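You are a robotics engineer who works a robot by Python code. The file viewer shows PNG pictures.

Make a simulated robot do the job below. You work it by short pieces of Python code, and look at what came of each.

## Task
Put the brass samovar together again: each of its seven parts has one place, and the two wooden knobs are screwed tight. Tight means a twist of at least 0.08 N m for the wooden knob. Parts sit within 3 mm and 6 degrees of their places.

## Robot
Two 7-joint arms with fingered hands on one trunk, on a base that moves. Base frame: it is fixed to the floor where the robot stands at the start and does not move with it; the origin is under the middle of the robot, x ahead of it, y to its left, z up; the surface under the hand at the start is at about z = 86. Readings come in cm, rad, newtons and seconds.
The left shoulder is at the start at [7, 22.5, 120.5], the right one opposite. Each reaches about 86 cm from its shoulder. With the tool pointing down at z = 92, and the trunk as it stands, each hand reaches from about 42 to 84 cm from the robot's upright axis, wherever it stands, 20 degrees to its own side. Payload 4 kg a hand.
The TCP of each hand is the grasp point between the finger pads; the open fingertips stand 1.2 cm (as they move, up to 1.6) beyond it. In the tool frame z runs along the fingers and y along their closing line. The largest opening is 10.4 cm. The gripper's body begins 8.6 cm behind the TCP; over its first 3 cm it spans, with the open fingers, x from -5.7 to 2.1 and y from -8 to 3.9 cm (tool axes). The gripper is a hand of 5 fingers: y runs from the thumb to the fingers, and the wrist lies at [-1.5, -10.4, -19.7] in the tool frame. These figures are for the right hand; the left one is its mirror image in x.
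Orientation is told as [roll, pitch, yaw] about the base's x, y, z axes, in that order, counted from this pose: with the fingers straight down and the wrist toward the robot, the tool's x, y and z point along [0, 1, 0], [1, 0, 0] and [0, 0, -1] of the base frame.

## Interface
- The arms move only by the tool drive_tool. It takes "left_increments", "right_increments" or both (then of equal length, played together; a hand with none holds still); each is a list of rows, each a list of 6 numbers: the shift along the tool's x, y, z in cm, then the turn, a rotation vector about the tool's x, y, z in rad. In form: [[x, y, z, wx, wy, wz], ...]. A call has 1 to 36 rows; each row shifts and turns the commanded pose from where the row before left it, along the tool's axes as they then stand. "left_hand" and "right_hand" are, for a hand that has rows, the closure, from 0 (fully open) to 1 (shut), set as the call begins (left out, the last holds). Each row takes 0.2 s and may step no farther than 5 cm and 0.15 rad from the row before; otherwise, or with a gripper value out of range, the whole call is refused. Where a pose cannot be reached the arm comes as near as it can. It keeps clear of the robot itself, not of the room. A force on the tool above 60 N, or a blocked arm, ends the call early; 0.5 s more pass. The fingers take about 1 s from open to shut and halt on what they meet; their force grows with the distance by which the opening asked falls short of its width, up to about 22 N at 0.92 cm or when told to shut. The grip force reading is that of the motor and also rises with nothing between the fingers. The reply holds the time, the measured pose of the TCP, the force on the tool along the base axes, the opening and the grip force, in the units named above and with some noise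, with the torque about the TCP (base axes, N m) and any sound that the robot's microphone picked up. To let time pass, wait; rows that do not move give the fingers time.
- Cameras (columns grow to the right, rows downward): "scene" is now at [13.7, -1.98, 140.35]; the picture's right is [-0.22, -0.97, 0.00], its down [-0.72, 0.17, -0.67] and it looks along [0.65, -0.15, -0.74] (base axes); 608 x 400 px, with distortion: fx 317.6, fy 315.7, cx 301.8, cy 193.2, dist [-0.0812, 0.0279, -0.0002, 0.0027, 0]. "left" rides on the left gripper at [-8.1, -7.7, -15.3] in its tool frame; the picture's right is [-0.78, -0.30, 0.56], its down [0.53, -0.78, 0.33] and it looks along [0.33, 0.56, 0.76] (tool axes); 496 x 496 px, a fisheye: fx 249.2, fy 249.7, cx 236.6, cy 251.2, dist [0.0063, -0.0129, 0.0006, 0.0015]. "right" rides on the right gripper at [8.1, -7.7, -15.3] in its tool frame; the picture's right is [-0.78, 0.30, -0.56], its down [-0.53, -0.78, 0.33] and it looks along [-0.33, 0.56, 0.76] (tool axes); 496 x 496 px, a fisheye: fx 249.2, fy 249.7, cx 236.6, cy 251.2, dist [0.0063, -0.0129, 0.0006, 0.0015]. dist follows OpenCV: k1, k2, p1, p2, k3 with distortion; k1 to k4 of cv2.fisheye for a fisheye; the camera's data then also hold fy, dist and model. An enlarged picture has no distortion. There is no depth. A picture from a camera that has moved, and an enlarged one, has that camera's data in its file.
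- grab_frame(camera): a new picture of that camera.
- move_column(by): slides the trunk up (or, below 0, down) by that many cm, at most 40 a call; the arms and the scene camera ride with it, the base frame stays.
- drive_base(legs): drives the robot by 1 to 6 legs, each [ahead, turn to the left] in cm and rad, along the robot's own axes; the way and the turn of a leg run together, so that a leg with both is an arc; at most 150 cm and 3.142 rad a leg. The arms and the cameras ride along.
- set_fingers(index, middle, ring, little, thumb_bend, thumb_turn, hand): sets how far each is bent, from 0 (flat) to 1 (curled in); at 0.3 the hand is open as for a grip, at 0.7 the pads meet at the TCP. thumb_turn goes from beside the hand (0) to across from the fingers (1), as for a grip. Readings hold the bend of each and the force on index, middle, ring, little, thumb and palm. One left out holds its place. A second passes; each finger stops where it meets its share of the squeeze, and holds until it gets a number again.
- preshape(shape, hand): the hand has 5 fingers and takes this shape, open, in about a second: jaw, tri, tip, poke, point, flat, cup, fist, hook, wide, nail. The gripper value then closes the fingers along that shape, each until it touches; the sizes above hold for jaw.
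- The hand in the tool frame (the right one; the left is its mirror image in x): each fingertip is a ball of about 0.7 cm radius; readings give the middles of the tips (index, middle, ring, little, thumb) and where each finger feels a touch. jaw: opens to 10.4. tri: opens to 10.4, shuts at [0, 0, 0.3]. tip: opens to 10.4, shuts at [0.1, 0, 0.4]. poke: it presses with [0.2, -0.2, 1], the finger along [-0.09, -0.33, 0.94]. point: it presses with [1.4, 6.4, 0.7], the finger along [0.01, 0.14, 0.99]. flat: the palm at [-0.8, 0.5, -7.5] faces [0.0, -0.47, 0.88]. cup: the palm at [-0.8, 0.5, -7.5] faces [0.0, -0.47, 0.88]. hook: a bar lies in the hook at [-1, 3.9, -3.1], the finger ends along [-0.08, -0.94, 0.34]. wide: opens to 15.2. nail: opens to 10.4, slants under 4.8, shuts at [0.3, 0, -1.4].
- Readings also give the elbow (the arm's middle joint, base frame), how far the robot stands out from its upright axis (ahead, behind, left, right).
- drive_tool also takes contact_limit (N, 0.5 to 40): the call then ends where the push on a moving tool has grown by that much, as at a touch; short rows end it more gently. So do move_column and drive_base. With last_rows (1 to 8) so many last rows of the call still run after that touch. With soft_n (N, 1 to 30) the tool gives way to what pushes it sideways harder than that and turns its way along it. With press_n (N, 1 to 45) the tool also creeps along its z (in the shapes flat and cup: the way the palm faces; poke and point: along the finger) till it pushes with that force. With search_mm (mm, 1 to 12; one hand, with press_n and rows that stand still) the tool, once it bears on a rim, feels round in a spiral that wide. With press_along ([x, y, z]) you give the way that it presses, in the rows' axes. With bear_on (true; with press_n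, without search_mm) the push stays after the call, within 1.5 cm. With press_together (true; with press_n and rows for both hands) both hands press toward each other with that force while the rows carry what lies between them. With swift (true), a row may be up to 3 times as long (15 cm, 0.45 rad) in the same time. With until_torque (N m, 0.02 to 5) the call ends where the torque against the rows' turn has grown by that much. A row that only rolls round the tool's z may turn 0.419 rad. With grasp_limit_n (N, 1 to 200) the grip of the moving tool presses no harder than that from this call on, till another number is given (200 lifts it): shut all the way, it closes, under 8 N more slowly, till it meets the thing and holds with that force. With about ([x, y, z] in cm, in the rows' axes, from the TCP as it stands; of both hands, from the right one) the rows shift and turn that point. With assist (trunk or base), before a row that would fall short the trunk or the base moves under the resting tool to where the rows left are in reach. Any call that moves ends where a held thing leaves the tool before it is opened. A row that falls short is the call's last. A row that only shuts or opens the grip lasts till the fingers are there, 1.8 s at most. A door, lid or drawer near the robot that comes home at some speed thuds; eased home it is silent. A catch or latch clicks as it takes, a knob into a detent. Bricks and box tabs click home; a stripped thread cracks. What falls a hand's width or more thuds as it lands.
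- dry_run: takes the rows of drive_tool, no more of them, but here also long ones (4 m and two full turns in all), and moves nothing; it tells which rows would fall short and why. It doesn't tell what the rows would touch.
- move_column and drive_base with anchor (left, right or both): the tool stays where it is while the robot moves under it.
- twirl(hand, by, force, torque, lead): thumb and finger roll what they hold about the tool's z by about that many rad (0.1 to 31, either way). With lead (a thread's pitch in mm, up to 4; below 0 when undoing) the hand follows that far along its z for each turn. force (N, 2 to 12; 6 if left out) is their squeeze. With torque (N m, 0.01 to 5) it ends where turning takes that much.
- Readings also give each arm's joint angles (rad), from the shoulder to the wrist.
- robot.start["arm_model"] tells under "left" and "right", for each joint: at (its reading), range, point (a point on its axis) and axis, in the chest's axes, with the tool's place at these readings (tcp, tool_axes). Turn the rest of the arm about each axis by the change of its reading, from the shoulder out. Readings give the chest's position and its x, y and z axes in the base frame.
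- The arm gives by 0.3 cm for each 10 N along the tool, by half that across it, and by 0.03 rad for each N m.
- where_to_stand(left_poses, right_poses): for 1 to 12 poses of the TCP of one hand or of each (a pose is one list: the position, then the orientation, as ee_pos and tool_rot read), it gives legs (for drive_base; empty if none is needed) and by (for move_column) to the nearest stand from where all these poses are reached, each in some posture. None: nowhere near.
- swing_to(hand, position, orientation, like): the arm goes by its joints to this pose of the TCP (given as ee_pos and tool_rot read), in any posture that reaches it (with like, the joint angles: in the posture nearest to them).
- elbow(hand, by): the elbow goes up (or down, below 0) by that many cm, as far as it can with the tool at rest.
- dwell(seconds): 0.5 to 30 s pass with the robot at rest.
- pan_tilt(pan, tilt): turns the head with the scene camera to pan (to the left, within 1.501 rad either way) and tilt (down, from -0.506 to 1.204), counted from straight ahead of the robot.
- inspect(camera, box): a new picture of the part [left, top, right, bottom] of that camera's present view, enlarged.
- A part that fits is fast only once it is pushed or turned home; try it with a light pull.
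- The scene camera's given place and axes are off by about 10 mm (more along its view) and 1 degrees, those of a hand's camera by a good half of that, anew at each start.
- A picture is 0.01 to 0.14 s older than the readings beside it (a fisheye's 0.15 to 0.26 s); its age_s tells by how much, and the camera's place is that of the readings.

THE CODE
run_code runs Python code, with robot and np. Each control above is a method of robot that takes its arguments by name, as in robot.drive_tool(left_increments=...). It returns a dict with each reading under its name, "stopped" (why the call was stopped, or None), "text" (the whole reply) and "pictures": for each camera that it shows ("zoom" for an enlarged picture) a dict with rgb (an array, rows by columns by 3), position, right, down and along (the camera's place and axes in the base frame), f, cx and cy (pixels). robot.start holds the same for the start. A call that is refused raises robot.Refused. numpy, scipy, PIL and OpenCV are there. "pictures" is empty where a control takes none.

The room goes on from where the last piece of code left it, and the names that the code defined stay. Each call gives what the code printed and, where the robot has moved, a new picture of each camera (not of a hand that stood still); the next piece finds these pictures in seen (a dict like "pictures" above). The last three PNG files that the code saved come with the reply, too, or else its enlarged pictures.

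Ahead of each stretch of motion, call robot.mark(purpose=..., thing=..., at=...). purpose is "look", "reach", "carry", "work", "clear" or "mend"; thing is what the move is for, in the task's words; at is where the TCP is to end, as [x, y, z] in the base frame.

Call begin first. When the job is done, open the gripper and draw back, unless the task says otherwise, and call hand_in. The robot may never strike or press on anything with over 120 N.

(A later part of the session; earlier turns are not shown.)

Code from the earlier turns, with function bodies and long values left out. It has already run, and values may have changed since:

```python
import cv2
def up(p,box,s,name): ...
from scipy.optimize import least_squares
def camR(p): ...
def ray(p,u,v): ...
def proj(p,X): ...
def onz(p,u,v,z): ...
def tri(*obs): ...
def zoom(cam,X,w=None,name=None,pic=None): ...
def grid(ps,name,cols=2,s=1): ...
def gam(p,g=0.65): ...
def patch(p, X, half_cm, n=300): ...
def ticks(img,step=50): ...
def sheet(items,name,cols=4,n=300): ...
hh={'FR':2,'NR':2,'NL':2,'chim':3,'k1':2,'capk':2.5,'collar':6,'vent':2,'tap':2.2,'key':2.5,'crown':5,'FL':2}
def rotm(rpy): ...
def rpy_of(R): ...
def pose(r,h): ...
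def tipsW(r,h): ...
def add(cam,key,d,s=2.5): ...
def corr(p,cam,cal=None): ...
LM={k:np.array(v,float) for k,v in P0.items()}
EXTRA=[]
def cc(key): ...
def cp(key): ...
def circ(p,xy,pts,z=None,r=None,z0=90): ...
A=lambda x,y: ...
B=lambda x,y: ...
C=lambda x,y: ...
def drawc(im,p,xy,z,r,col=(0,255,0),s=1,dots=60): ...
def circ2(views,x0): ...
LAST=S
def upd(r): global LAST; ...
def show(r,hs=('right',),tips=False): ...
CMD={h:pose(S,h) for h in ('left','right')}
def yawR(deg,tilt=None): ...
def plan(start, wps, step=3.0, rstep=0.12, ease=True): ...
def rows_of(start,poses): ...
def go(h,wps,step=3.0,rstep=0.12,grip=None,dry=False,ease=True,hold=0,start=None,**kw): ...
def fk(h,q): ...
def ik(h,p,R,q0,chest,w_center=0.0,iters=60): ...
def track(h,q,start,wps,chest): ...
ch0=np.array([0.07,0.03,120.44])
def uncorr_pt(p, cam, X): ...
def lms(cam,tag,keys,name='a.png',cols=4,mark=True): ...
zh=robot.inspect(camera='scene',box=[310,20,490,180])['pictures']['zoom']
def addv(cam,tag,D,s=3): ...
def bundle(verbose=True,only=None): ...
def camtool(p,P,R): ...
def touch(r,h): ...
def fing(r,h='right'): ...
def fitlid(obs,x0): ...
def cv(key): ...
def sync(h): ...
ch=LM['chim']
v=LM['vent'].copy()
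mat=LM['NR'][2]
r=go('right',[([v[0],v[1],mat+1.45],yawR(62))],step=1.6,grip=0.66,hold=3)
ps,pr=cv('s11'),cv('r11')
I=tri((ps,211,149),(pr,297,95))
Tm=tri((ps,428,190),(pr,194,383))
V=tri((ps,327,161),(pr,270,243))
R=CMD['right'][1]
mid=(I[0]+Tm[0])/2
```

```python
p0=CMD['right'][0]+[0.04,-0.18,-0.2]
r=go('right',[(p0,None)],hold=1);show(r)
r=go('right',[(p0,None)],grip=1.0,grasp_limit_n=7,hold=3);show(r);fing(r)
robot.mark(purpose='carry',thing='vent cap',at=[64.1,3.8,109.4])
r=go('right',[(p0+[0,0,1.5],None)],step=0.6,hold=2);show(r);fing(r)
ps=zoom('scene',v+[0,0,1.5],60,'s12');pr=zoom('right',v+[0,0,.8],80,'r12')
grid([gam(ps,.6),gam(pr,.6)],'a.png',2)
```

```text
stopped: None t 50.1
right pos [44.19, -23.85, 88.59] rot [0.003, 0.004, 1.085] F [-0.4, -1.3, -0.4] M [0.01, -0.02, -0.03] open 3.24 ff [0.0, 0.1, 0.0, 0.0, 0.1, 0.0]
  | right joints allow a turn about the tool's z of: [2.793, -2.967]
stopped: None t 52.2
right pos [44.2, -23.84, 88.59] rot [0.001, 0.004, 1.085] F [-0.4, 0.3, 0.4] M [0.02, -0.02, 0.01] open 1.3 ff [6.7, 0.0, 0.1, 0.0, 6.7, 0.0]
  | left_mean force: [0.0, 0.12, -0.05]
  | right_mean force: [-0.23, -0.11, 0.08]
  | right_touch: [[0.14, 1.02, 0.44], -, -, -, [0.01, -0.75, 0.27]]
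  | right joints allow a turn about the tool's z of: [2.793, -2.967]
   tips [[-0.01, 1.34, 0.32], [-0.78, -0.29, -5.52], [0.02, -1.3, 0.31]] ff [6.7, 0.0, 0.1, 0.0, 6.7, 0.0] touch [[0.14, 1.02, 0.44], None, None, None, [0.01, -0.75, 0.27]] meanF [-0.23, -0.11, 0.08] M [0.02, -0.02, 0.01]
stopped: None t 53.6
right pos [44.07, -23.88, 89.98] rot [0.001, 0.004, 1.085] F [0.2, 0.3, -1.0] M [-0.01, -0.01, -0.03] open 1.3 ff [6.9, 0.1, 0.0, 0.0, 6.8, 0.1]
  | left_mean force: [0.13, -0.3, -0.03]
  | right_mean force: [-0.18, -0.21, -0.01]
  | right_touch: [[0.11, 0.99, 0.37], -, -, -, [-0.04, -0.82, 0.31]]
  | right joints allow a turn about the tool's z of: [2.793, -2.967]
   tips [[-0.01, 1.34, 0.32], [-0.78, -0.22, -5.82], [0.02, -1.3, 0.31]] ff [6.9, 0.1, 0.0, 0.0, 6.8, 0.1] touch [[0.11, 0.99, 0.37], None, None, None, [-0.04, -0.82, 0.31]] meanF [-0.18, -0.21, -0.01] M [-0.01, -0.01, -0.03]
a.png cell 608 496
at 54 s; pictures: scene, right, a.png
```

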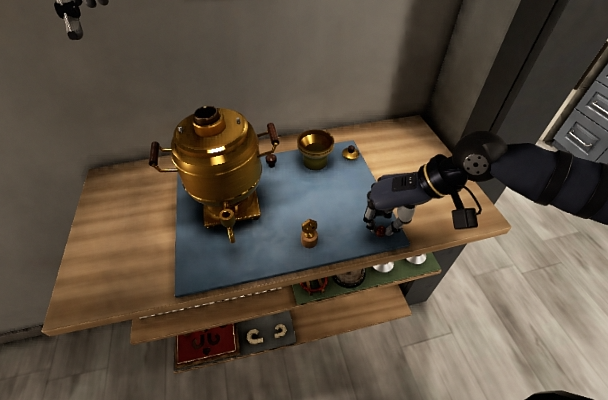

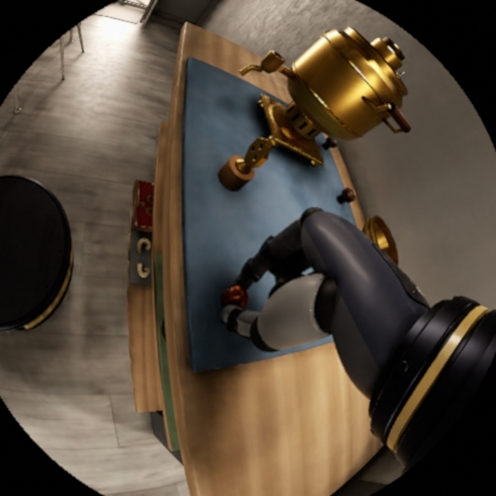

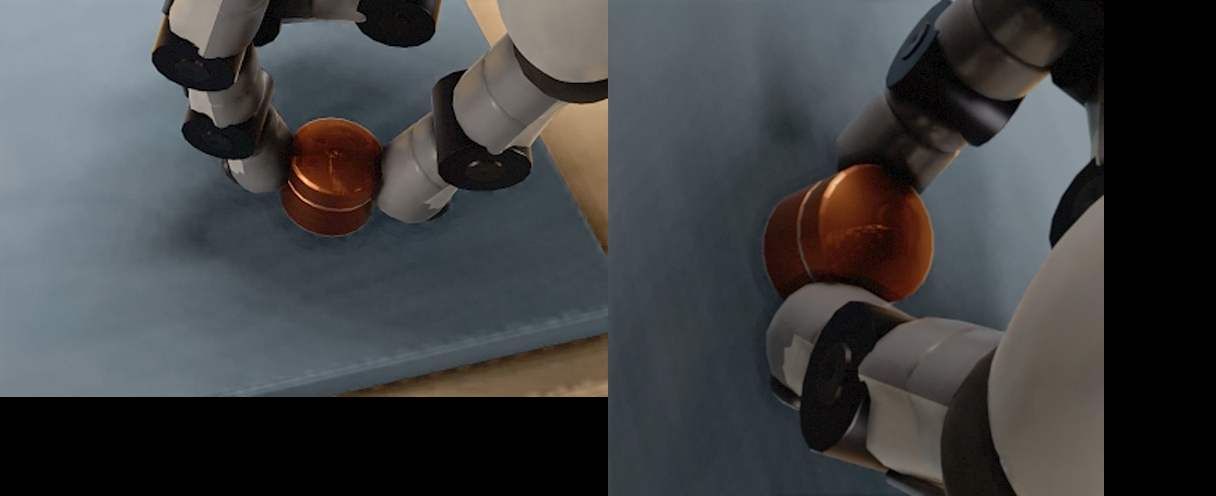

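```python
N=LM['NIP'].copy()
r=go('right',[([45,-23,96],None),([53,-14,111.5],yawR(70)),([62.5,-3,113.6],yawR(76)),([N[0],N[1],110.9],yawR(78))],step=2.8,hold=3);show(r);fing(r)
ps=zoom('scene',N+[0,0,1],60,'s13');pr=zoom('right',N+[0,0,.8],90,'r13');pl=zoom('left',N+[0,0,.8],50,'l13')
grid([gam(ps,.6),gam(pr,.6),gam(pl,.6)],'a.png',2)
```

```text
stopped: None t 59.1
right pos [63.97, 3.91, 110.93] rot [0.003, 0.001, 1.367] F [-0.4, 0.1, 0.6] M [0.01, 0.0, 0.04] open 1.3 ff [6.7, 0.0, 0.0, 0.0, 6.6, 0.0]
  | left_mean force: [0.24, -0.22, -0.14]
  | right_mean force: [0.06, 0.02, -0.08]
  | right_touch: [[0.16, 0.95, 0.44], -, -, -, [0.02, -0.78, 0.3]]
  | right joints allow a turn about the tool's z of: [1.92, -0.349]
   tips [[-0.01, 1.34, 0.32], [-0.78, -0.22, -5.82], [0.02, -1.3, 0.31]] ff [6.7, 0.0, 0.0, 0.0, 6.6, 0.0] touch [[0.16, 0.95, 0.44], None, None, None, [0.02, -0.78, 0.3]] meanF [0.06, 0.02, -0.08] M [0.01, 0.0, 0.04]
a.png cell 608 496
at 59 s; pictures: scene, right, a.png
```

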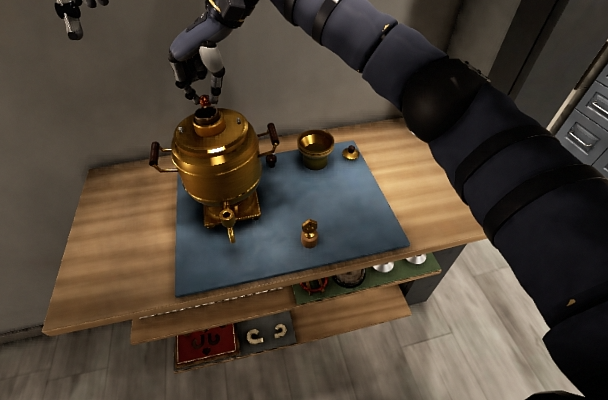

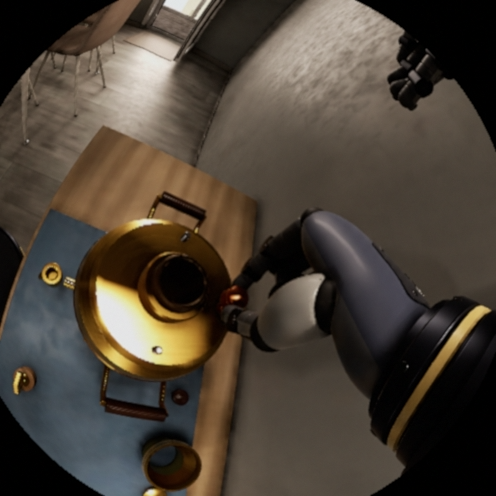

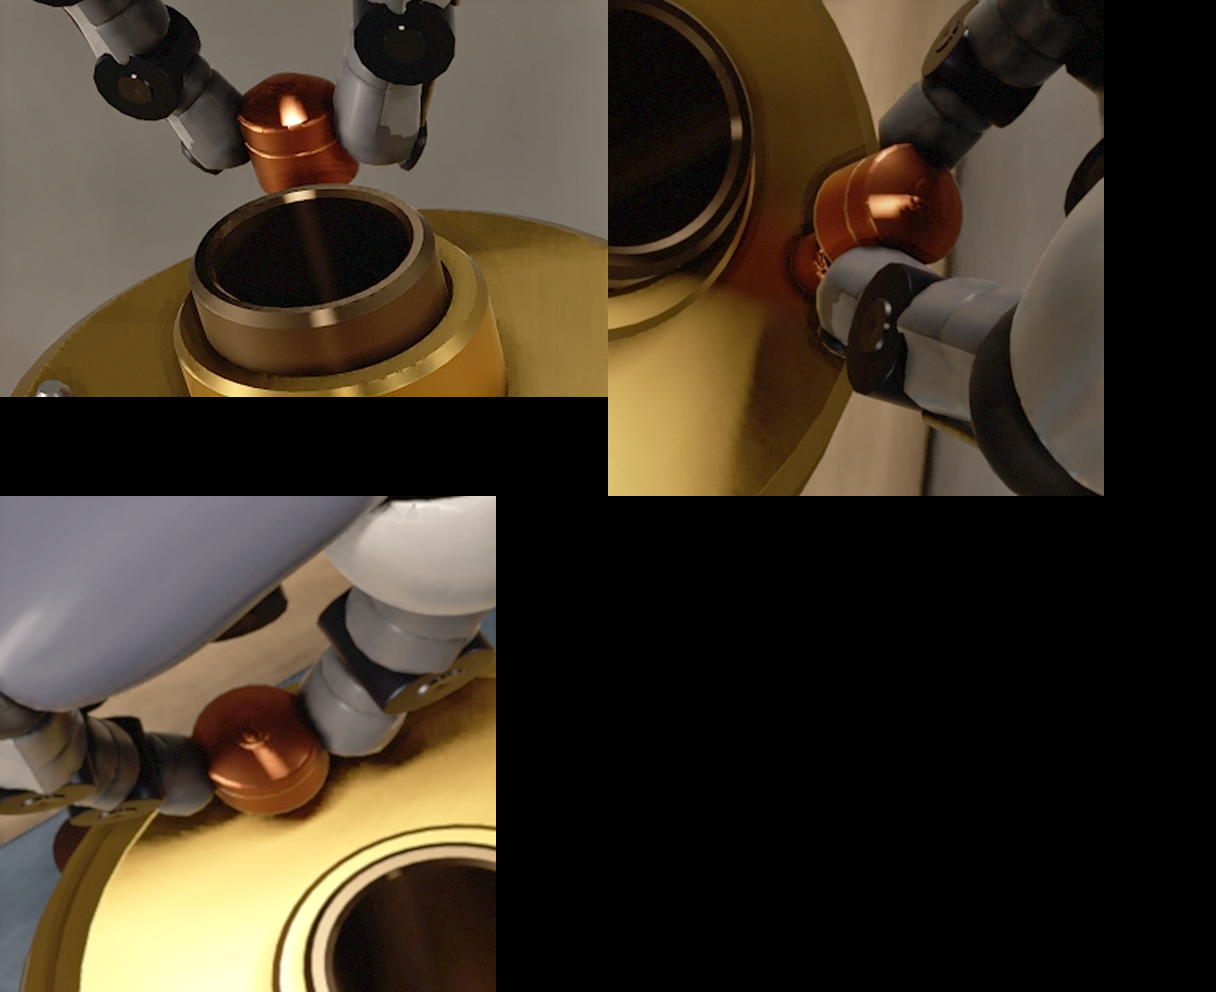

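```python
def fitc(p,pts,z,r,x0):
    s=least_squares(lambda x:[np.linalg.norm(onz(p,u,v,z)[:2]-x)-r for u,v in pts],np.array(x0[:2],float));return s.x,round(float(np.abs(s.fun).max()),3)
ps,pr,pl=cv('s13'),cv('r13'),cv('l13');zb=110.93-1.36
print('left bottom',fitc(pl,[(328,272),(300,307),(270,318),(235,310),(215,297)],zb,.9,N),'top',fitc(pl,[(193,235),(255,190),(255,292),(210,205),(215,275)],zb+1.39,.9,N))
print('left chim inner',fitc(pl,[(325,450),(390,372),(460,357),(335,490)],111.05,1.68,LM['chim']),LM['chim'])
print('right bottom',fitc(pr,[(206,215),(215,180),(212,245)],zb,.9,N),'top',fitc(pr,[(354,205),(300,143),(340,248),(266,200)],zb+1.39,.9,N))
print('right nipple base',fitc(pr,[(183,262),(190,240),(192,287)],108.0,.55,N))
print('scene top',fitc(ps,[(245,122),(290,128),(333,108),(290,73)],zb+1.39,.9,N))
ims=[]
for p in (ps,pr,pl):
    im=gam(p,.6).copy();ch=LM['chim']
    drawc(im,p,ch,ch[2]+.05,1.85,(0,255,255),dots=40);drawc(im,p,N,108.0,.55,(0,255,255),dots=20);drawc(im,p,N,zb,.9,(0,255,0),dots=24);drawc(im,p,N,zb+1.39,.9,(0,255,0),dots=24)
    ims.append(im)
grid(ims,'a.png',2)
```

```text
left bottom (array([63.96,  4.07]), 0.016) top (array([63.93,  4.06]), 0.059)
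left chim inner (array([59.38,  3.81]), 0.044) [ 59.38   3.89 110.97]
right bottom (array([64.03,  4.15]), 0.012) top (array([64.1 ,  4.22]), 0.119)
right nipple base (array([64.26,  3.75]), 0.0)
scene top (array([64.11,  4.15]), 0.006)
a.png cell 608 496
at 59 s; pictures: a.png
```

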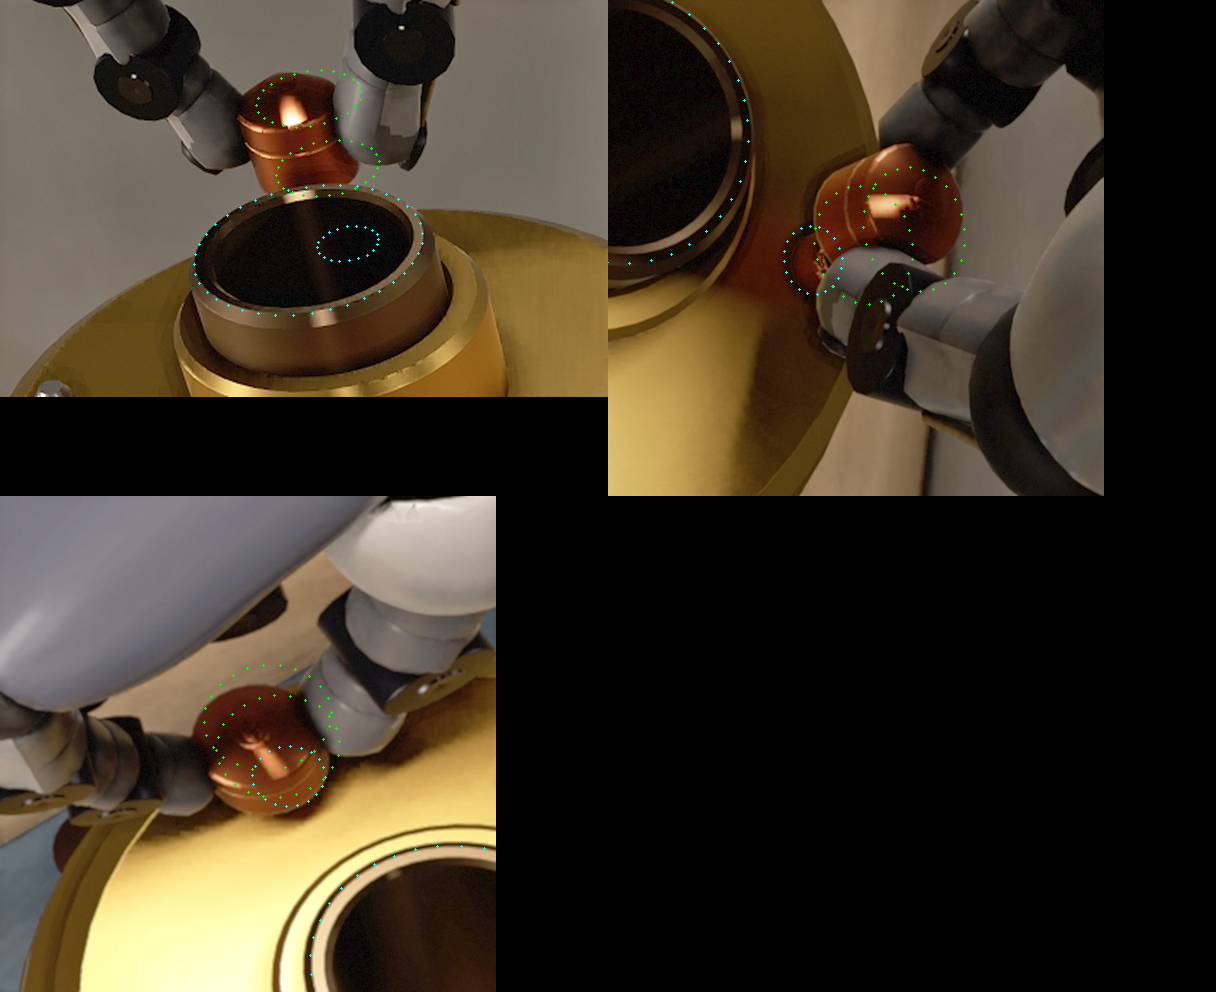

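```python
p0=CMD['right'][0]+[0.16,-0.35,-0.5]
r=go('right',[(p0,None)],step=0.35,hold=3);show(r)
def views(tag,X,ws=(60,90,50),cams='srl'):
    out=[]
    for c,w in zip('srl',ws):
        if c in cams:
            zoom({'s':'scene','r':'right','l':'left'}[c],X,w,c+tag);out.append(cv(c+tag))
    return out
V=views('14',N+[0,0,.5]);zb=r['right_ee_pos'][2]-1.36;ims=[]
for p in V:
    im=gam(p,.6).copy();ch=LM['chim']
    drawc(im,p,ch,ch[2]+.05,1.85,(0,255,255),dots=40);drawc(im,p,N,108.0,.55,(0,255,255),dots=20);drawc(im,p,N,zb,.9,(0,255,0),dots=24);drawc(im,p,N,zb+1.39,.9,(0,255,0),dots=24)
    ims.append(im)
grid(ims,'a.png',2)
```

```text
stopped: None t 60.2
right pos [64.21, 3.56, 110.26] rot [0.003, 0.001, 1.367] F [0.1, 0.1, -0.7] M [0.01, -0.02, 0.01] open 1.3 ff [6.6, 0.0, 0.0, 0.0, 6.6, 0.2]
  | left_mean force: [-0.07, 0.29, -0.11]
  | right_mean force: [-0.09, -0.06, -0.07]
  | right_touch: [[0.06, 0.98, 0.34], -, -, -, [0.07, -0.73, 0.34]]
  | right joints allow a turn about the tool's z of: [2.094, -0.349]
a.png cell 608 496
at 60 s; pictures: scene, right, a.png
```

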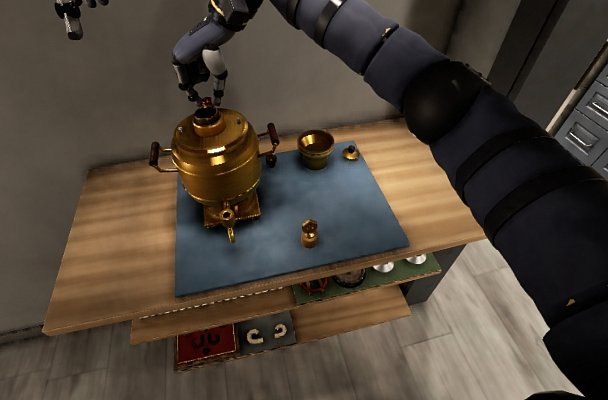

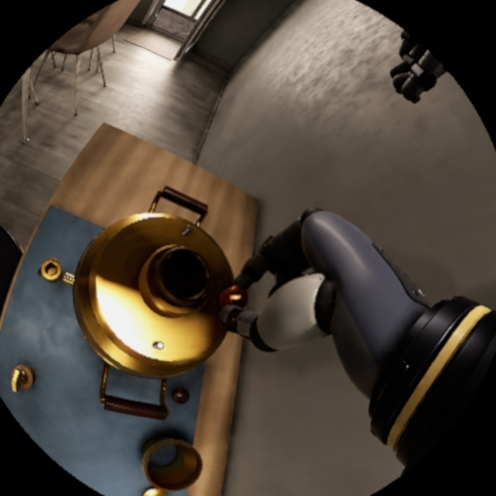

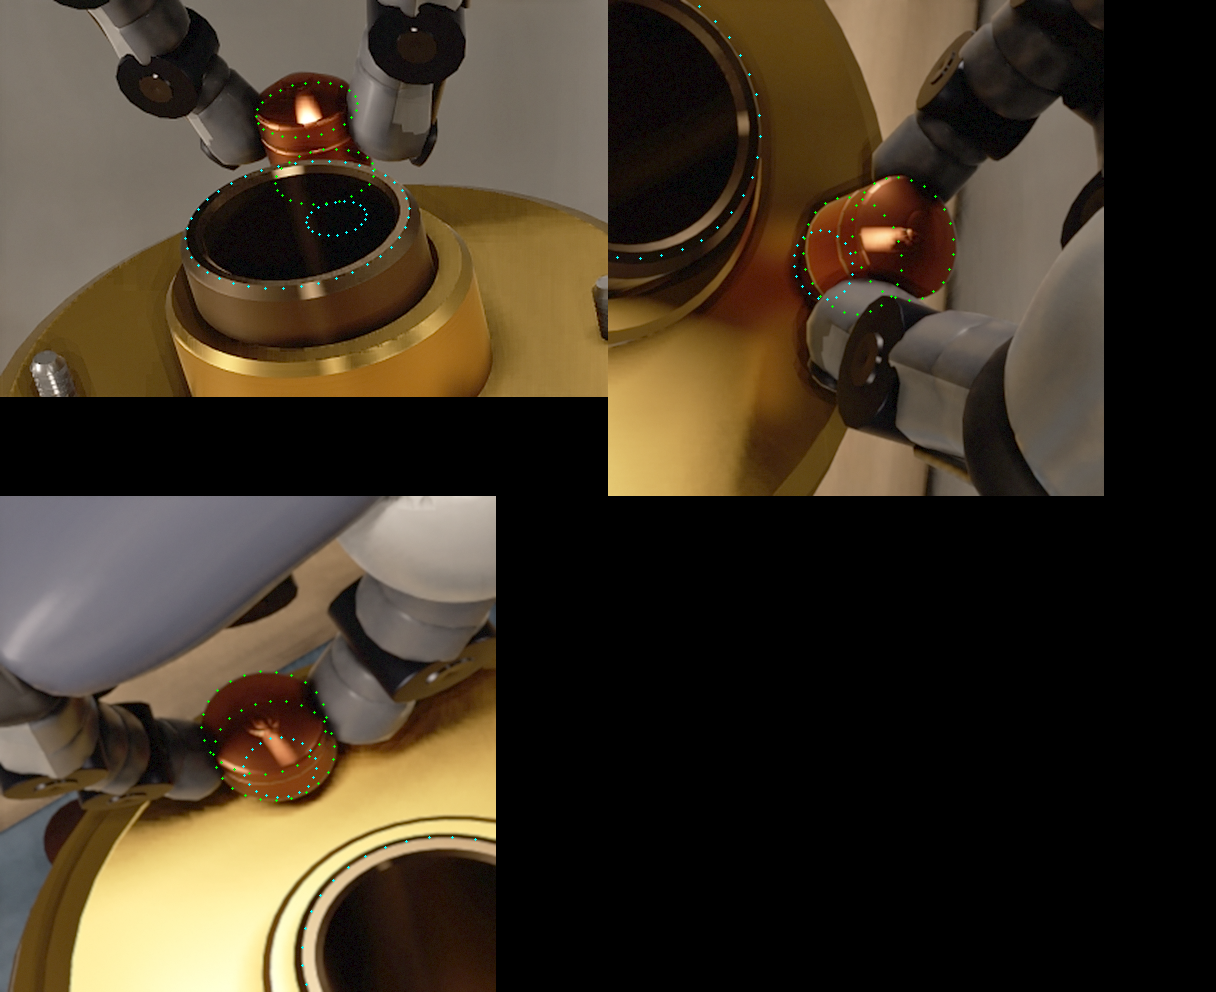

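```python
p0=CMD['right'][0].copy()
r=go('right',[(p0-[0,0,1.4],None)],step=0.14,ease=False,contact_limit=3);show(r);fing(r)
V=views('15',N+[0,0,.3]);zb=108.0;ims=[]
for p in V:
    im=gam(p,.6).copy();ch=LM['chim']
    drawc(im,p,ch,ch[2]+.05,1.85,(0,255,255),dots=40);drawc(im,p,N,zb,.9,(0,255,0),dots=24);drawc(im,p,N,zb+1.39,.9,(0,255,0),dots=24)
    ims.append(im)
grid(ims,'a.png',2)
```

```text
stopped: stopped in row 10 (right hand): the force on the tool changed by as much as was asked; the commanded pose now lies on the row's line, as far along as the tool got t 63.0
right pos [64.27, 3.74, 109.32] rot [0.003, 0.001, 1.367] F [1.2, -0.2, 1.0] M [0.01, 0.04, 0.0] open 1.15 ff [6.6, 0.0, 0.0, 0.0, 6.6, 0.0]
  | right_touch: [[0.02, 0.94, 0.34], -, -, -, [0.0, -0.78, 0.29]]
  | right joints allow a turn about the tool's z of: [2.094, -0.349]
  | stopped in row 10 (right hand): the force on the tool changed by as much as was asked; the commanded pose now lies on the row's line, as far along as the tool got
   tips [[0.04, 1.36, 0.32], [-0.72, -0.3, -5.91], [0.0, -1.46, 0.25]] ff [6.6, 0.0, 0.0, 0.0, 6.6, 0.0] touch [[0.02, 0.94, 0.34], None, None, None, [0.0, -0.78, 0.29]] meanF None M [0.01, 0.04, 0.0]
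a.png cell 608 496
at 63 s; pictures: scene, right, a.png
```

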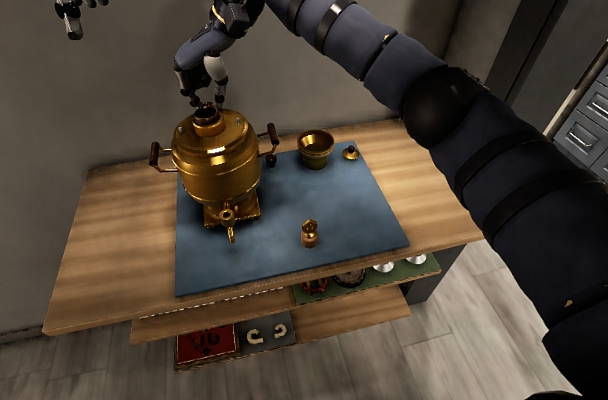

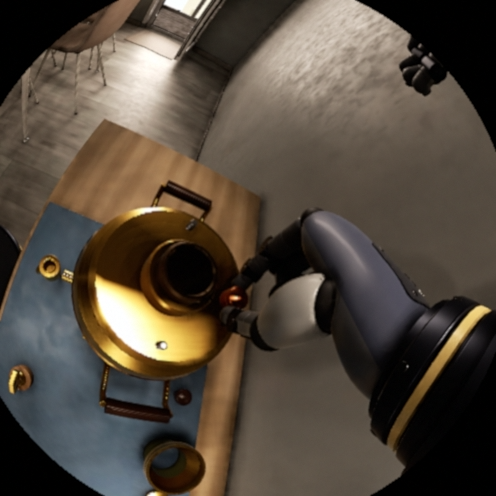

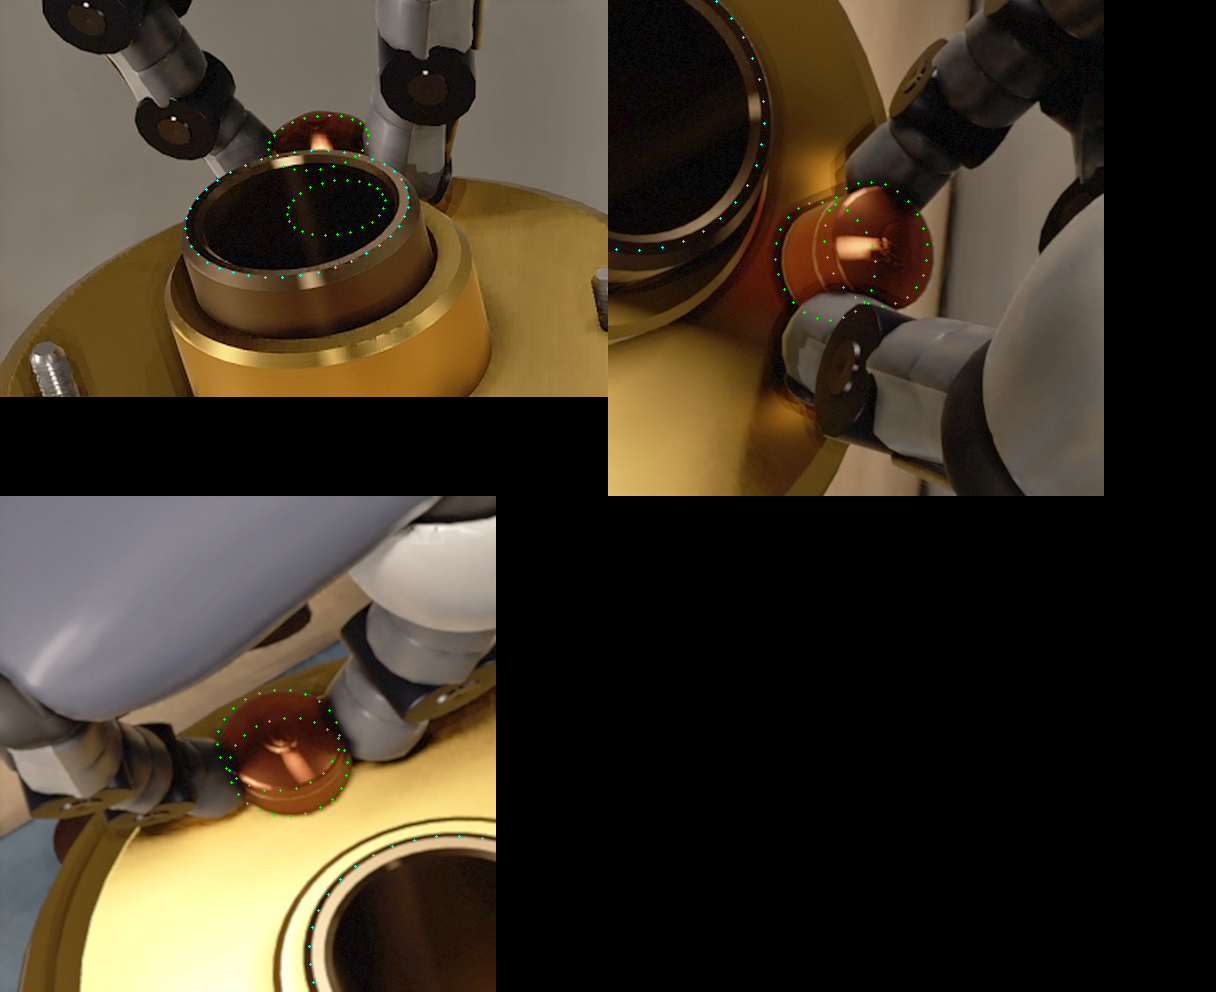

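```python
P,R=pose(LAST,'right')
def ontool(p,u,v,x):
    o,d=ray(p,u,v);o=R.T@(o-P);d=R.T@d;return o+d*(x-o[0])/d[0]
ps=V[0]
print('DIP',ontool(ps,175,125,.8),'PIP',ontool(ps,82,12,1.0),'IP',ontool(ps,425,90,.85),'DIP r',np.linalg.norm(ontool(ps,175,125,.8)-ontool(ps,137,120,.8)),'PIP r',np.linalg.norm(ontool(ps,82,12,1)-ontool(ps,42,5,1)))
zoom('scene',P+R@[0,-3,-6],190,'s15b');ps=cv('s15b');im=gam(ps,.6).copy()
# capsule model of the right hand (tool frame), pinch half-width w
def hand_caps(w=1.3,left=False):
    d=w-1.3
    C=[([0,w,.35],[.2,2.55+.9*d,-.95],.78),([.2,2.55+.9*d,-.95],[.4,3.7+.55*d,-3.2],.85),([.4,3.7+.55*d,-3.2],[1.0,3.0,-7.4],.95),
       ([0,-w,.3],[0,-2.45-.9*d,-1.4],.85),([0,-2.45-.9*d,-1.4],[.2,-3.4-.6*d,-4],.95),([.3,-3.5-.5*d,-5],[.5,-3.4-.2*d,-7],1.6),
       ([-1,3,-7.4],[-1,2.0,-3.2],.9),([-2.9,3,-7.6],[-2.7,1.5,-3.6],.9),([-4.7,2.4,-8.2],[-4.2,1.2,-4.5],.9),([-1,2,-3.2],[-1,-.5,-4],.85),([-2.7,1.5,-3.6],[-2.5,-.8,-4.8],.85),([-4.2,1.2,-4.5],[-3.7,-.8,-5.5],.85),
       ([.7,2.4,-8.2],[.3,-5,-12],1.7),([-1.7,2.4,-8.4],[-1.6,-5,-12],1.7),([-4.1,2,-8.8],[-3.5,-5,-12],1.7),
       ([-1.5,-6.2,-14.1],[-1.5,-7.5,-15.8],3.7),([-1.5,-10.4,-19.7],[-1.5,-10.4,-19.7],4.3),
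       ([8.6,-8.5,-16.4],[8.6,-8.5,-16.4],2.5),([8.6,-8.5,-16.4],[2,-7.5,-15.8],1.0)]
    m=np.array([-1,1,1]) if left else 1
    return [(np.array(a)*m,np.array(b)*m,r) for a,b,r in C]
def hand_sph(w=1.3,left=False):
    X=[];Rr=[]
    for a,b,r in hand_caps(w,left):
        for t in np.linspace(0,1,max(1,int(np.linalg.norm(b-a)/.7)+1)): X.append(a+t*(b-a));Rr.append(r)
    return np.array(X),np.array(Rr)
def drawhand(p,P,R,w,left=False):
    im=gam(p,.6).copy();m=np.zeros(im.shape[:2],np.uint8);X,rr=hand_sph(w,left);X=P+X@R.T
    for x,r_ in zip(X,rr):
        u,v=proj(p,x)[0];D=(x-p['position'])@p['along'];cv2.circle(m,(int(u),int(v)),int(r_*p['f']/D),255,-1)
    im[cv2.Canny(m,50,100)>0]=(0,255,0);return im
i1=drawhand(ps,P,R,1.35)
p2=corr(zh,'scene');i2=drawhand(p2,np.array([54.49,-22.25,101.0]),yawR(40),5.85)
grid([i1,i2],'a.png',2,1.2)
robot.mark(purpose='work',thing='vent cap',at=[64.2,3.8,109.3])
r=upd(robot.drive_tool(right_increments=[[0]*6]*4,press_n=5));show(r);fing(r)
```

```text
DIP [ 0.8   2.26 -0.91] PIP [ 1.    3.18 -3.28] IP [ 0.85 -2.36 -1.52] DIP r 0.6582890582756141 PIP r 0.6626257409307114
a.png cell 608 397
stopped: None t 63.9
right pos [64.26, 3.69, 109.14] rot [0.002, 0.0, 1.366] F [0.8, 0.3, 3.4] M [0.03, 0.02, -0.03] open 1.15 ff [6.7, 0.0, 0.0, 0.0, 6.4, 0.1]
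  | left_mean force: [0.24, -0.31, 0.37]
  | right_mean force: [0.15, 0.41, 2.73]
  | right_touch: [[0.14, 0.86, 0.29], -, -, -, [-0.01, -0.78, 0.29]]
  | right joints allow a turn about the tool's z of: [2.094, -0.349]
   tips [[0.04, 1.36, 0.32], [-0.72, -0.3, -5.91], [0.0, -1.46, 0.25]] ff [6.7, 0.0, 0.0, 0.0, 6.4, 0.1] touch [[0.14, 0.86, 0.29], None, None, None, [-0.01, -0.78, 0.29]] meanF [0.15, 0.41, 2.73] M [0.03, 0.02, -0.03]
at 64 s; pictures: scene, a.png
```

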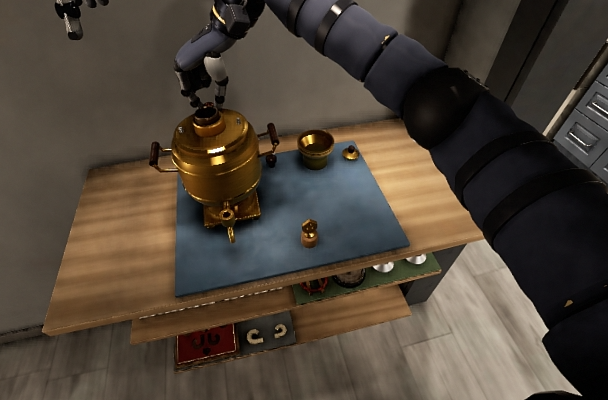

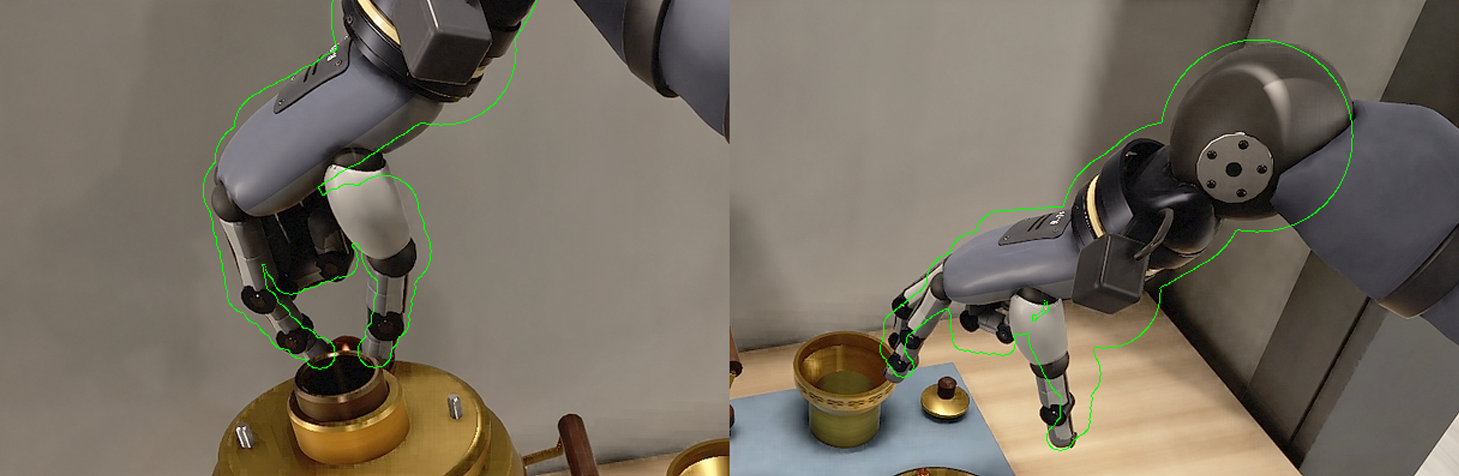

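```python
def hand_caps(w=1.3,left=False):
    d=w-1.35
    C=[([0,w,.35],[.1,2.26+.85*d,-.91],.75),([.1,2.26+.85*d,-.91],[.3,3.18+.55*d,-3.28],.78),([.3,3.18+.55*d,-3.28],[.9,2.9,-7.4],.9),
       ([0,-w,.3],[0,-2.36-.85*d,-1.5],.85),([0,-2.36-.85*d,-1.5],[.2,-3.2-.5*d,-4],.9),([.3,-3.0-.4*d,-5.3],[.5,-2.6-.2*d,-7.3],1.6),
       ([-1,3,-7.4],[-1,1.6,-3.4],.85),([-2.9,3,-7.6],[-2.7,1.2,-3.8],.85),([-4.7,2.4,-8.2],[-4.2,1.0,-4.7],.85),([-1,1.6,-3.4],[-1,-.5,-4],.8),([-2.7,1.2,-3.8],[-2.5,-.8,-4.8],.8),([-4.2,1.0,-4.7],[-3.7,-.8,-5.5],.8),
       ([.7,2.4,-8.2],[.3,-5,-12],1.7),([-1.7,2.4,-8.4],[-1.6,-5,-12],1.7),([-4.1,2,-8.8],[-3.5,-5,-12],1.7),
       ([-1.5,-6.2,-14.1],[-1.5,-7.5,-15.8],3.7),([-1.5,-10.4,-19.7],[-1.5,-10.4,-19.7],4.2),
       ([8.4,-8.2,-16.0],[8.4,-8.2,-16.0],2.4),([8.6,-8.5,-16.4],[2,-7.5,-15.8],1.0)]
    m=np.array([-1,1,1]) if left else 1
    return [(np.array(a)*m,np.array(b)*m,r) for a,b,r in C]
def segd(X,a,b):
    a=np.array(a,float);b=np.array(b,float);t=np.clip((X-a)@(b-a)/((b-a)@(b-a)),0,1);return np.linalg.norm(X-a-t[:,None]*(b-a),axis=1)
PROF=[(5.5,87.2),(5.5,89.5),(3.2,91),(3.2,94),(7.5,96.2),(7.5,105.5),(6.3,106.6),(6.3,107.7),(5.8,108),(2.6,108),(2.6,109.9),(2,109.9),(2,111.1),(0,111.1)]
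def env(X,crown=True):
    c=LM['chim'];rz=np.c_[np.hypot(X[:,0]-c[0],X[:,1]-c[1]),X[:,2]];D={}
    d=np.min([segd(rz,PROF[i],PROF[i+1]) for i in range(len(PROF)-1)],axis=0)
    ins=(rz[:,0]<np.interp(rz[:,1],[p[1]+1e-6*i for i,p in enumerate(PROF)],[p[0] for p in PROF],right=0))
    D['body']=np.where(ins,-d,d)
    for n,s in (('hL',1),('hR',-1)):
        y=c[1]+s*10.55;D[n]=np.min([segd(X,[56.9,y,104.5],[62.1,y,104.5])-.75]+[segd(X,[x,c[1]+s*6.8,102.7],[x,y,103.3])-.5 for x in (56.9,62.1)],axis=0)
    D['wall']=81.3-X[:,0];D['mat']=X[:,2]-87.25
    D['box']=np.linalg.norm(np.maximum(np.c_[72.5-X[:,0],X[:,1]-1,125-X[:,2]],0),axis=1)
    if crown:
        k=LM['crown'];D['crown']=np.linalg.norm(np.maximum(np.c_[np.hypot(X[:,0]-k[0],X[:,1]-k[1])-4.25,X[:,2]-93.9],0),axis=1)
    return D
def clear(P,R,w,left=False,skip=('mat',),**kw):
    X,rr=hand_sph(w,left);D=env(np.array(P)+X@R.T,**kw);o={}
    for k,d in D.items():
        if k in skip: continue
        i=np.argmin(d-rr)
        if d[i]-rr[i]<3: o[k]=(round(float(d[i]-rr[i]),2),X[i].round(1).tolist())
    return o
qr=np.array(LAST['right_joint angles'])
for lean in (0,30,45,60):
    R=yawR(0,[lean,0,0]);print('lean',lean,R[:,2])
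    for P in ([46.52,-10.24,93.2],[48.18,3.77,101.65]):
        P=np.array(P)-R[:,2]*.33
        q,e,m,pts=track('right',qr,CMD['right'],[(P,R)],ch0)
        print('  ',P,clear(P,R,1.3),'err %.1f mg %.2f'%(e,m),q,pts[3])
print('knob1')
for ya in (65,75,85,95): print(ya,clear([69.56,-6.61,89.7],yawR(ya),2.6))
print('knob2')
res=[]
for ya in range(-130,-60,10):
    for tx in (0,-5,-10,-15,-20,-25,-30):
        for ty in (0,5,10,15):
            R=yawR(ya,[tx,ty,0]);o=clear(np.array([71.25,6.9,89.35])-R[:,2]*.35,R,2.4,True)
            res.append((round(np.hypot(tx,ty)),min([v[0] for v in o.values()]+[3]),ya,tx,ty,o))
for t in sorted({r_[0] for r_ in res}):
    print(max([r_ for r_ in res if r_[0]==t],key=lambda a:a[1]))
```

```text
lean 0 [ 0.  0. -1.]
   [ 46.52 -10.24  93.53] {} err 0.0 mg 0.28 [ 1.36  0.71 -1.6   2.23  0.69 -1.52  1.55] [ 32.67 -42.57 114.78]
   [ 48.18   3.77 101.98] {'body': (-0.35, [0.3, 3.2, -3.3])} err 0.0 mg 0.49 [ 1.75  0.24 -1.71  1.94  1.06 -1.52  1.75] [ 39.08 -28.46 126.01]
lean 30 [ 0.    0.5  -0.87]
   [ 46.52 -10.4   93.49] {} err 0.0 mg 0.25 [ 0.88  1.01 -1.18  2.26  0.66 -0.97  1.49] [ 22.3  -49.39 108.81]
   [ 48.18   3.6  101.94] {'body': (-0.18, [0.3, 3.2, -3.3])} err 0.0 mg 0.37 [ 1.29  0.55 -1.35  2.14  0.74 -1.29  1.76] [ 35.2  -38.04 112.84]
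lean 45 [ 0.    0.71 -0.71]
   [ 46.52 -10.47  93.43] {} err 0.0 mg 0.31 [ 0.65  1.08 -1.02  2.21  0.72 -0.64  1.47] [ 18.12 -50.81 107.53]
   [ 48.18   3.54 101.88] {'body': (0.01, [0.3, 3.2, -3.3])} err 0.0 mg 0.33 [ 1.04  0.65 -1.19  2.18  0.63 -1.07  1.76] [ 31.09 -40.84 107.14]
lean 60 [ 0.    0.87 -0.5 ]
   [ 46.52 -10.53  93.37] {} err 0.0 mg 0.40 [ 0.43  1.09 -0.89  2.12  0.92 -0.32  1.31] [ 15.17 -51.   105.88]
   [ 48.18   3.48 101.82] {'body': (0.22, [0.3, 3.2, -3.3])} err 0.0 mg 0.34 [ 0.76  0.68 -1.    2.18  0.57 -0.81  1.74] [ 26.2  -41.88 101.76]
knob1
65 {'hR': (0.87, [8.4, -8.2, -16.0]), 'crown': (1.81, [0.3, -3.5, -5.3])}
75 {'hR': (2.68, [8.4, -8.2, -16.0]), 'crown': (1.55, [0.3, -3.5, -5.3])}
85 {'crown': (1.42, [0.3, -3.5, -5.3])}
95 {'crown': (1.44, [0.3, -3.5, -5.3])}
knob2
(0, 0.88, -110, 0, 0, {'body': (1.24, [-0.7, 2.4, -8.2]), 'hL': (2.06, [-8.4, -8.2, -16.0]), 'wall': (0.88, [1.5, -10.4, -19.7])})
(5, 0.95, -100, -5, 0, {'body': (1.67, [-0.7, 2.4, -8.2]), 'hL': (0.95, [-8.4, -8.2, -16.0]), 'wall': (2.57, [1.5, -10.4, -19.7])})
(7, 0.87, -100, -5, 5, {'body': (2.42, [-0.7, 2.4, -8.2]), 'hL': (1.96, [-8.4, -8.2, -16.0]), 'wall': (0.87, [1.5, -10.4, -19.7])})
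(10, 1.81, -100, -10, 0, {'body': (1.81, [-0.7, 2.4, -8.2]), 'hL': (2.12, [-8.4, -8.2, -16.0]), 'wall': (2.57, [1.5, -10.4, -19.7])})
(11, 0.97, -90, -5, 10, {'hL': (1.37, [-8.4, -8.2, -16.0]), 'wall': (0.97, [1.5, -10.4, -19.7])})
(14, 1.07, -90, -10, 10, {'hL': (1.9, [-8.4, -8.2, -16.0]), 'wall': (1.07, [1.5, -10.4, -19.7])})
(15, 1.99, -100, -15, 0, {'body': (1.99, [-0.7, 2.4, -8.2]), 'wall': (2.57, [1.5, -10.4, -19.7])})
(16, 2.06, -90, -15, 5, {'hL': (2.06, [-8.4, -8.2, -16.0]), 'wall': (2.75, [1.5, -10.4, -19.7])})
(18, 1.24, -80, -10, 15, {'hL': (1.53, [-8.4, -8.2, -16.0]), 'wall': (1.24, [1.5, -10.4, -19.7])})
(20, 2.56, -90, -20, 0, {'body': (2.56, [-0.7, 2.4, -8.2])})
(21, 2.8, -90, -20, 5, {'wall': (2.8, [1.5, -10.4, -19.7])})
(22, 1.92, -80, -20, 10, {'hL': (1.92, [-8.4, -8.2, -16.0]), 'wall': (2.44, [4.1, 2.0, -8.8])})
(25, 2.86, -90, -25, 5, {'wall': (2.86, [1.5, -10.4, -19.7])})
(27, 2.44, -80, -25, 10, {'wall': (2.44, [4.1, 2.0, -8.8])})
(29, 1.73, -80, -25, 15, {'wall': (1.73, [1.5, -10.4, -19.7])})
(30, 3, -90, -30, 0, {})
(32, 2.46, -80, -30, 10, {'wall': (2.46, [4.1, 2.0, -8.8])})
(34, 1.77, -80, -30, 15, {'wall': (1.77, [4.1, 2.0, -8.8])})
at 64 s; pictures: none, as the robot has not moved
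```

```python
for lean in (15,25,35):
    R=yawR(90,[0,-lean,0])
    for P in ([46.52,-10.24,92.35],[48.18,3.77,100.8]):
        P=np.array(P)-R[:,2]*.33
        q,e,m,pts=track('right',qr,CMD['right'],[(P,R)],ch0)
        print(lean,P,clear(P,R,2.6),'err %.1f mg %.2f'%(e,m),q,pts[3])
RK=yawR(90,[0,-28,0]);K=np.array([LM['key'][0],LM['key'][1],92.35]);PK=K-RK[:,2]*.35
def pathclear(h,wps,w,step=2,start=None,**kw):
    best={}
    for P,R in plan(start or CMD[h],wps,step/2,0.06):
        for k,v in clear(P,R,w,h=='left',**kw).items():
            if k not in best or v[0]<best[k][0]: best[k]=(v[0],v[1],P.round(1).tolist())
    return best
CMD['right']=(np.array([64.24,3.68,109.1]),yawR(78))
wps=[([64.2,3.6,113],None),([57,-7,114],yawR(84,[0,-10,0])),(PK-RK[:,2]*9+[0,0,1],RK),(PK-RK[:,2]*4.5,RK)]
print(pathclear('right',wps,2.7))
robot.mark(purpose='clear',thing='vent cap',at=[64.2,3.6,113])
r=go('right',[(CMD['right'][0]+[0,0,.25],None)],grip=0.62,hold=1);show(r)
robot.mark(purpose='reach',thing='tap key',at=[float(a) for a in PK])
r=go('right',wps,step=3.0,grip=0.58,hold=2);show(r,tips=True);print(CMD['right'][0],rpy_of(RK))
```

```text
15 [ 46.43 -10.24  92.67] {} err 0.0 mg 0.47 [ 1.1   0.91 -1.28  2.05  1.4  -0.94 -0.6 ] [ 26.77 -47.3  111.11]
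15 [ 48.09   3.77 101.12] {'body': (0.74, [-4.2, 1.0, -4.7])} err 0.0 mg 0.62 [ 1.36  0.48 -1.31  1.9   1.34 -1.09 -0.27] [ 36.57 -36.11 114.51]
25 [ 46.38 -10.24  92.65] {} err 0.0 mg 0.35 [ 1.06  0.96 -1.3   2.16  1.16 -0.84 -0.53] [ 25.25 -48.34 110.87]
25 [ 48.04   3.77 101.1 ] {'body': (1.78, [-4.2, 1.0, -4.7])} err 0.0 mg 0.50 [ 1.34  0.51 -1.35  2.02  1.11 -1.06 -0.19] [ 36.14 -36.86 114.18]
35 [ 46.33 -10.24  92.62] {} err 0.0 mg 0.26 [ 0.99  1.   -1.32  2.25  0.86 -0.77 -0.43] [ 23.72 -49.11 110.21]
35 [ 47.99   3.77 101.07] {'body': (2.82, [-4.2, 1.0, -4.7])} err 0.0 mg 0.39 [ 1.32  0.53 -1.38  2.12  0.86 -1.06 -0.11] [ 35.73 -37.31 113.39]
{'body': (0.47, [0.0, -2.7, 0.3], [64.2, 3.7, 109.6])}
stopped: None t 64.8
right pos [64.28, 3.69, 109.12] rot [0.001, 0.002, 1.368] F [-0.2, -0.8, 0.6] M [-0.03, 0.0, 0.0] open 2.07 ff [0.0, 0.0, 0.0, 0.0, 0.0, 0.0]
  | right joints allow a turn about the tool's z of: [2.094, -0.349]
  | heard: snap
stopped: None t 68.9
right pos [44.24, -10.26, 96.62] rot [-0.487, -0.004, 1.575] F [0.2, -0.1, -0.4] M [-0.01, 0.0, 0.0] open 4.21 ff [0.0, 0.1, 0.0, 0.0, 0.0, 0.1]
  tips [[-0.06, 2.86, 0.4], [-0.9, -0.41, -4.77], [-2.58, -0.72, -5.49], [-3.72, -0.85, -6.25], [-0.04, -2.91, 0.32]] elbow [23.69, -48.6, 108.73] q [0.902, 0.96, -1.037, 2.297, 1.117, -1.002, -0.508]
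  | left_mean force: [0.17, 0.11, 0.43]
  | right_mean force: [0.34, -0.05, -0.07]
  | right joints allow a turn about the tool's z of: [2.618, -4.189]
[ 44.24 -10.24  96.63] [-0.49 -0.    1.57]
at 69 s; pictures: scene, right
```

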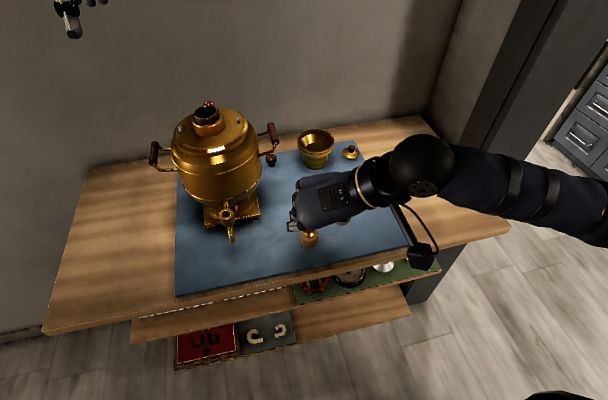

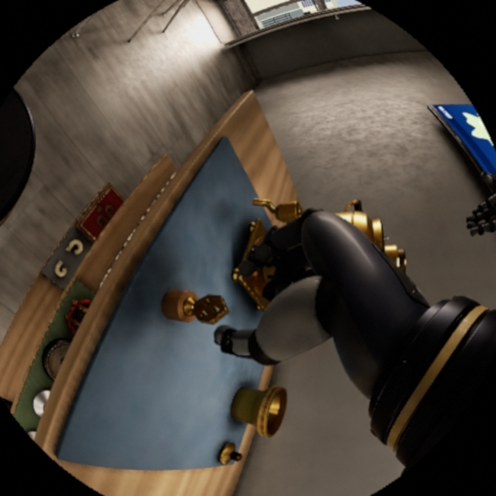

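```python
V=views('16',N+[0,0,.3],ws=(45,60,42),cams='sl');zb=108.0;ims=[]
for p in V:
    ims.append(gam(p,.6).copy())
    im=gam(p,.6).copy();ch=LM['chim']
    drawc(im,p,ch,ch[2]+.05,1.85,(0,255,255),dots=40);drawc(im,p,N,zb,.9,(0,255,0),dots=24);drawc(im,p,N,zb+1.39,.9,(0,255,0),dots=24)
    u,v=proj(p,[N[0],N[1],zb+1.85])[0];cv2.circle(im,(int(u),int(v)),3,(255,0,255),-1)
    ims.append(im)
grid(ims,'a.png',2)
```

```text
a.png cell 608 496
at 69 s; pictures: a.png
```

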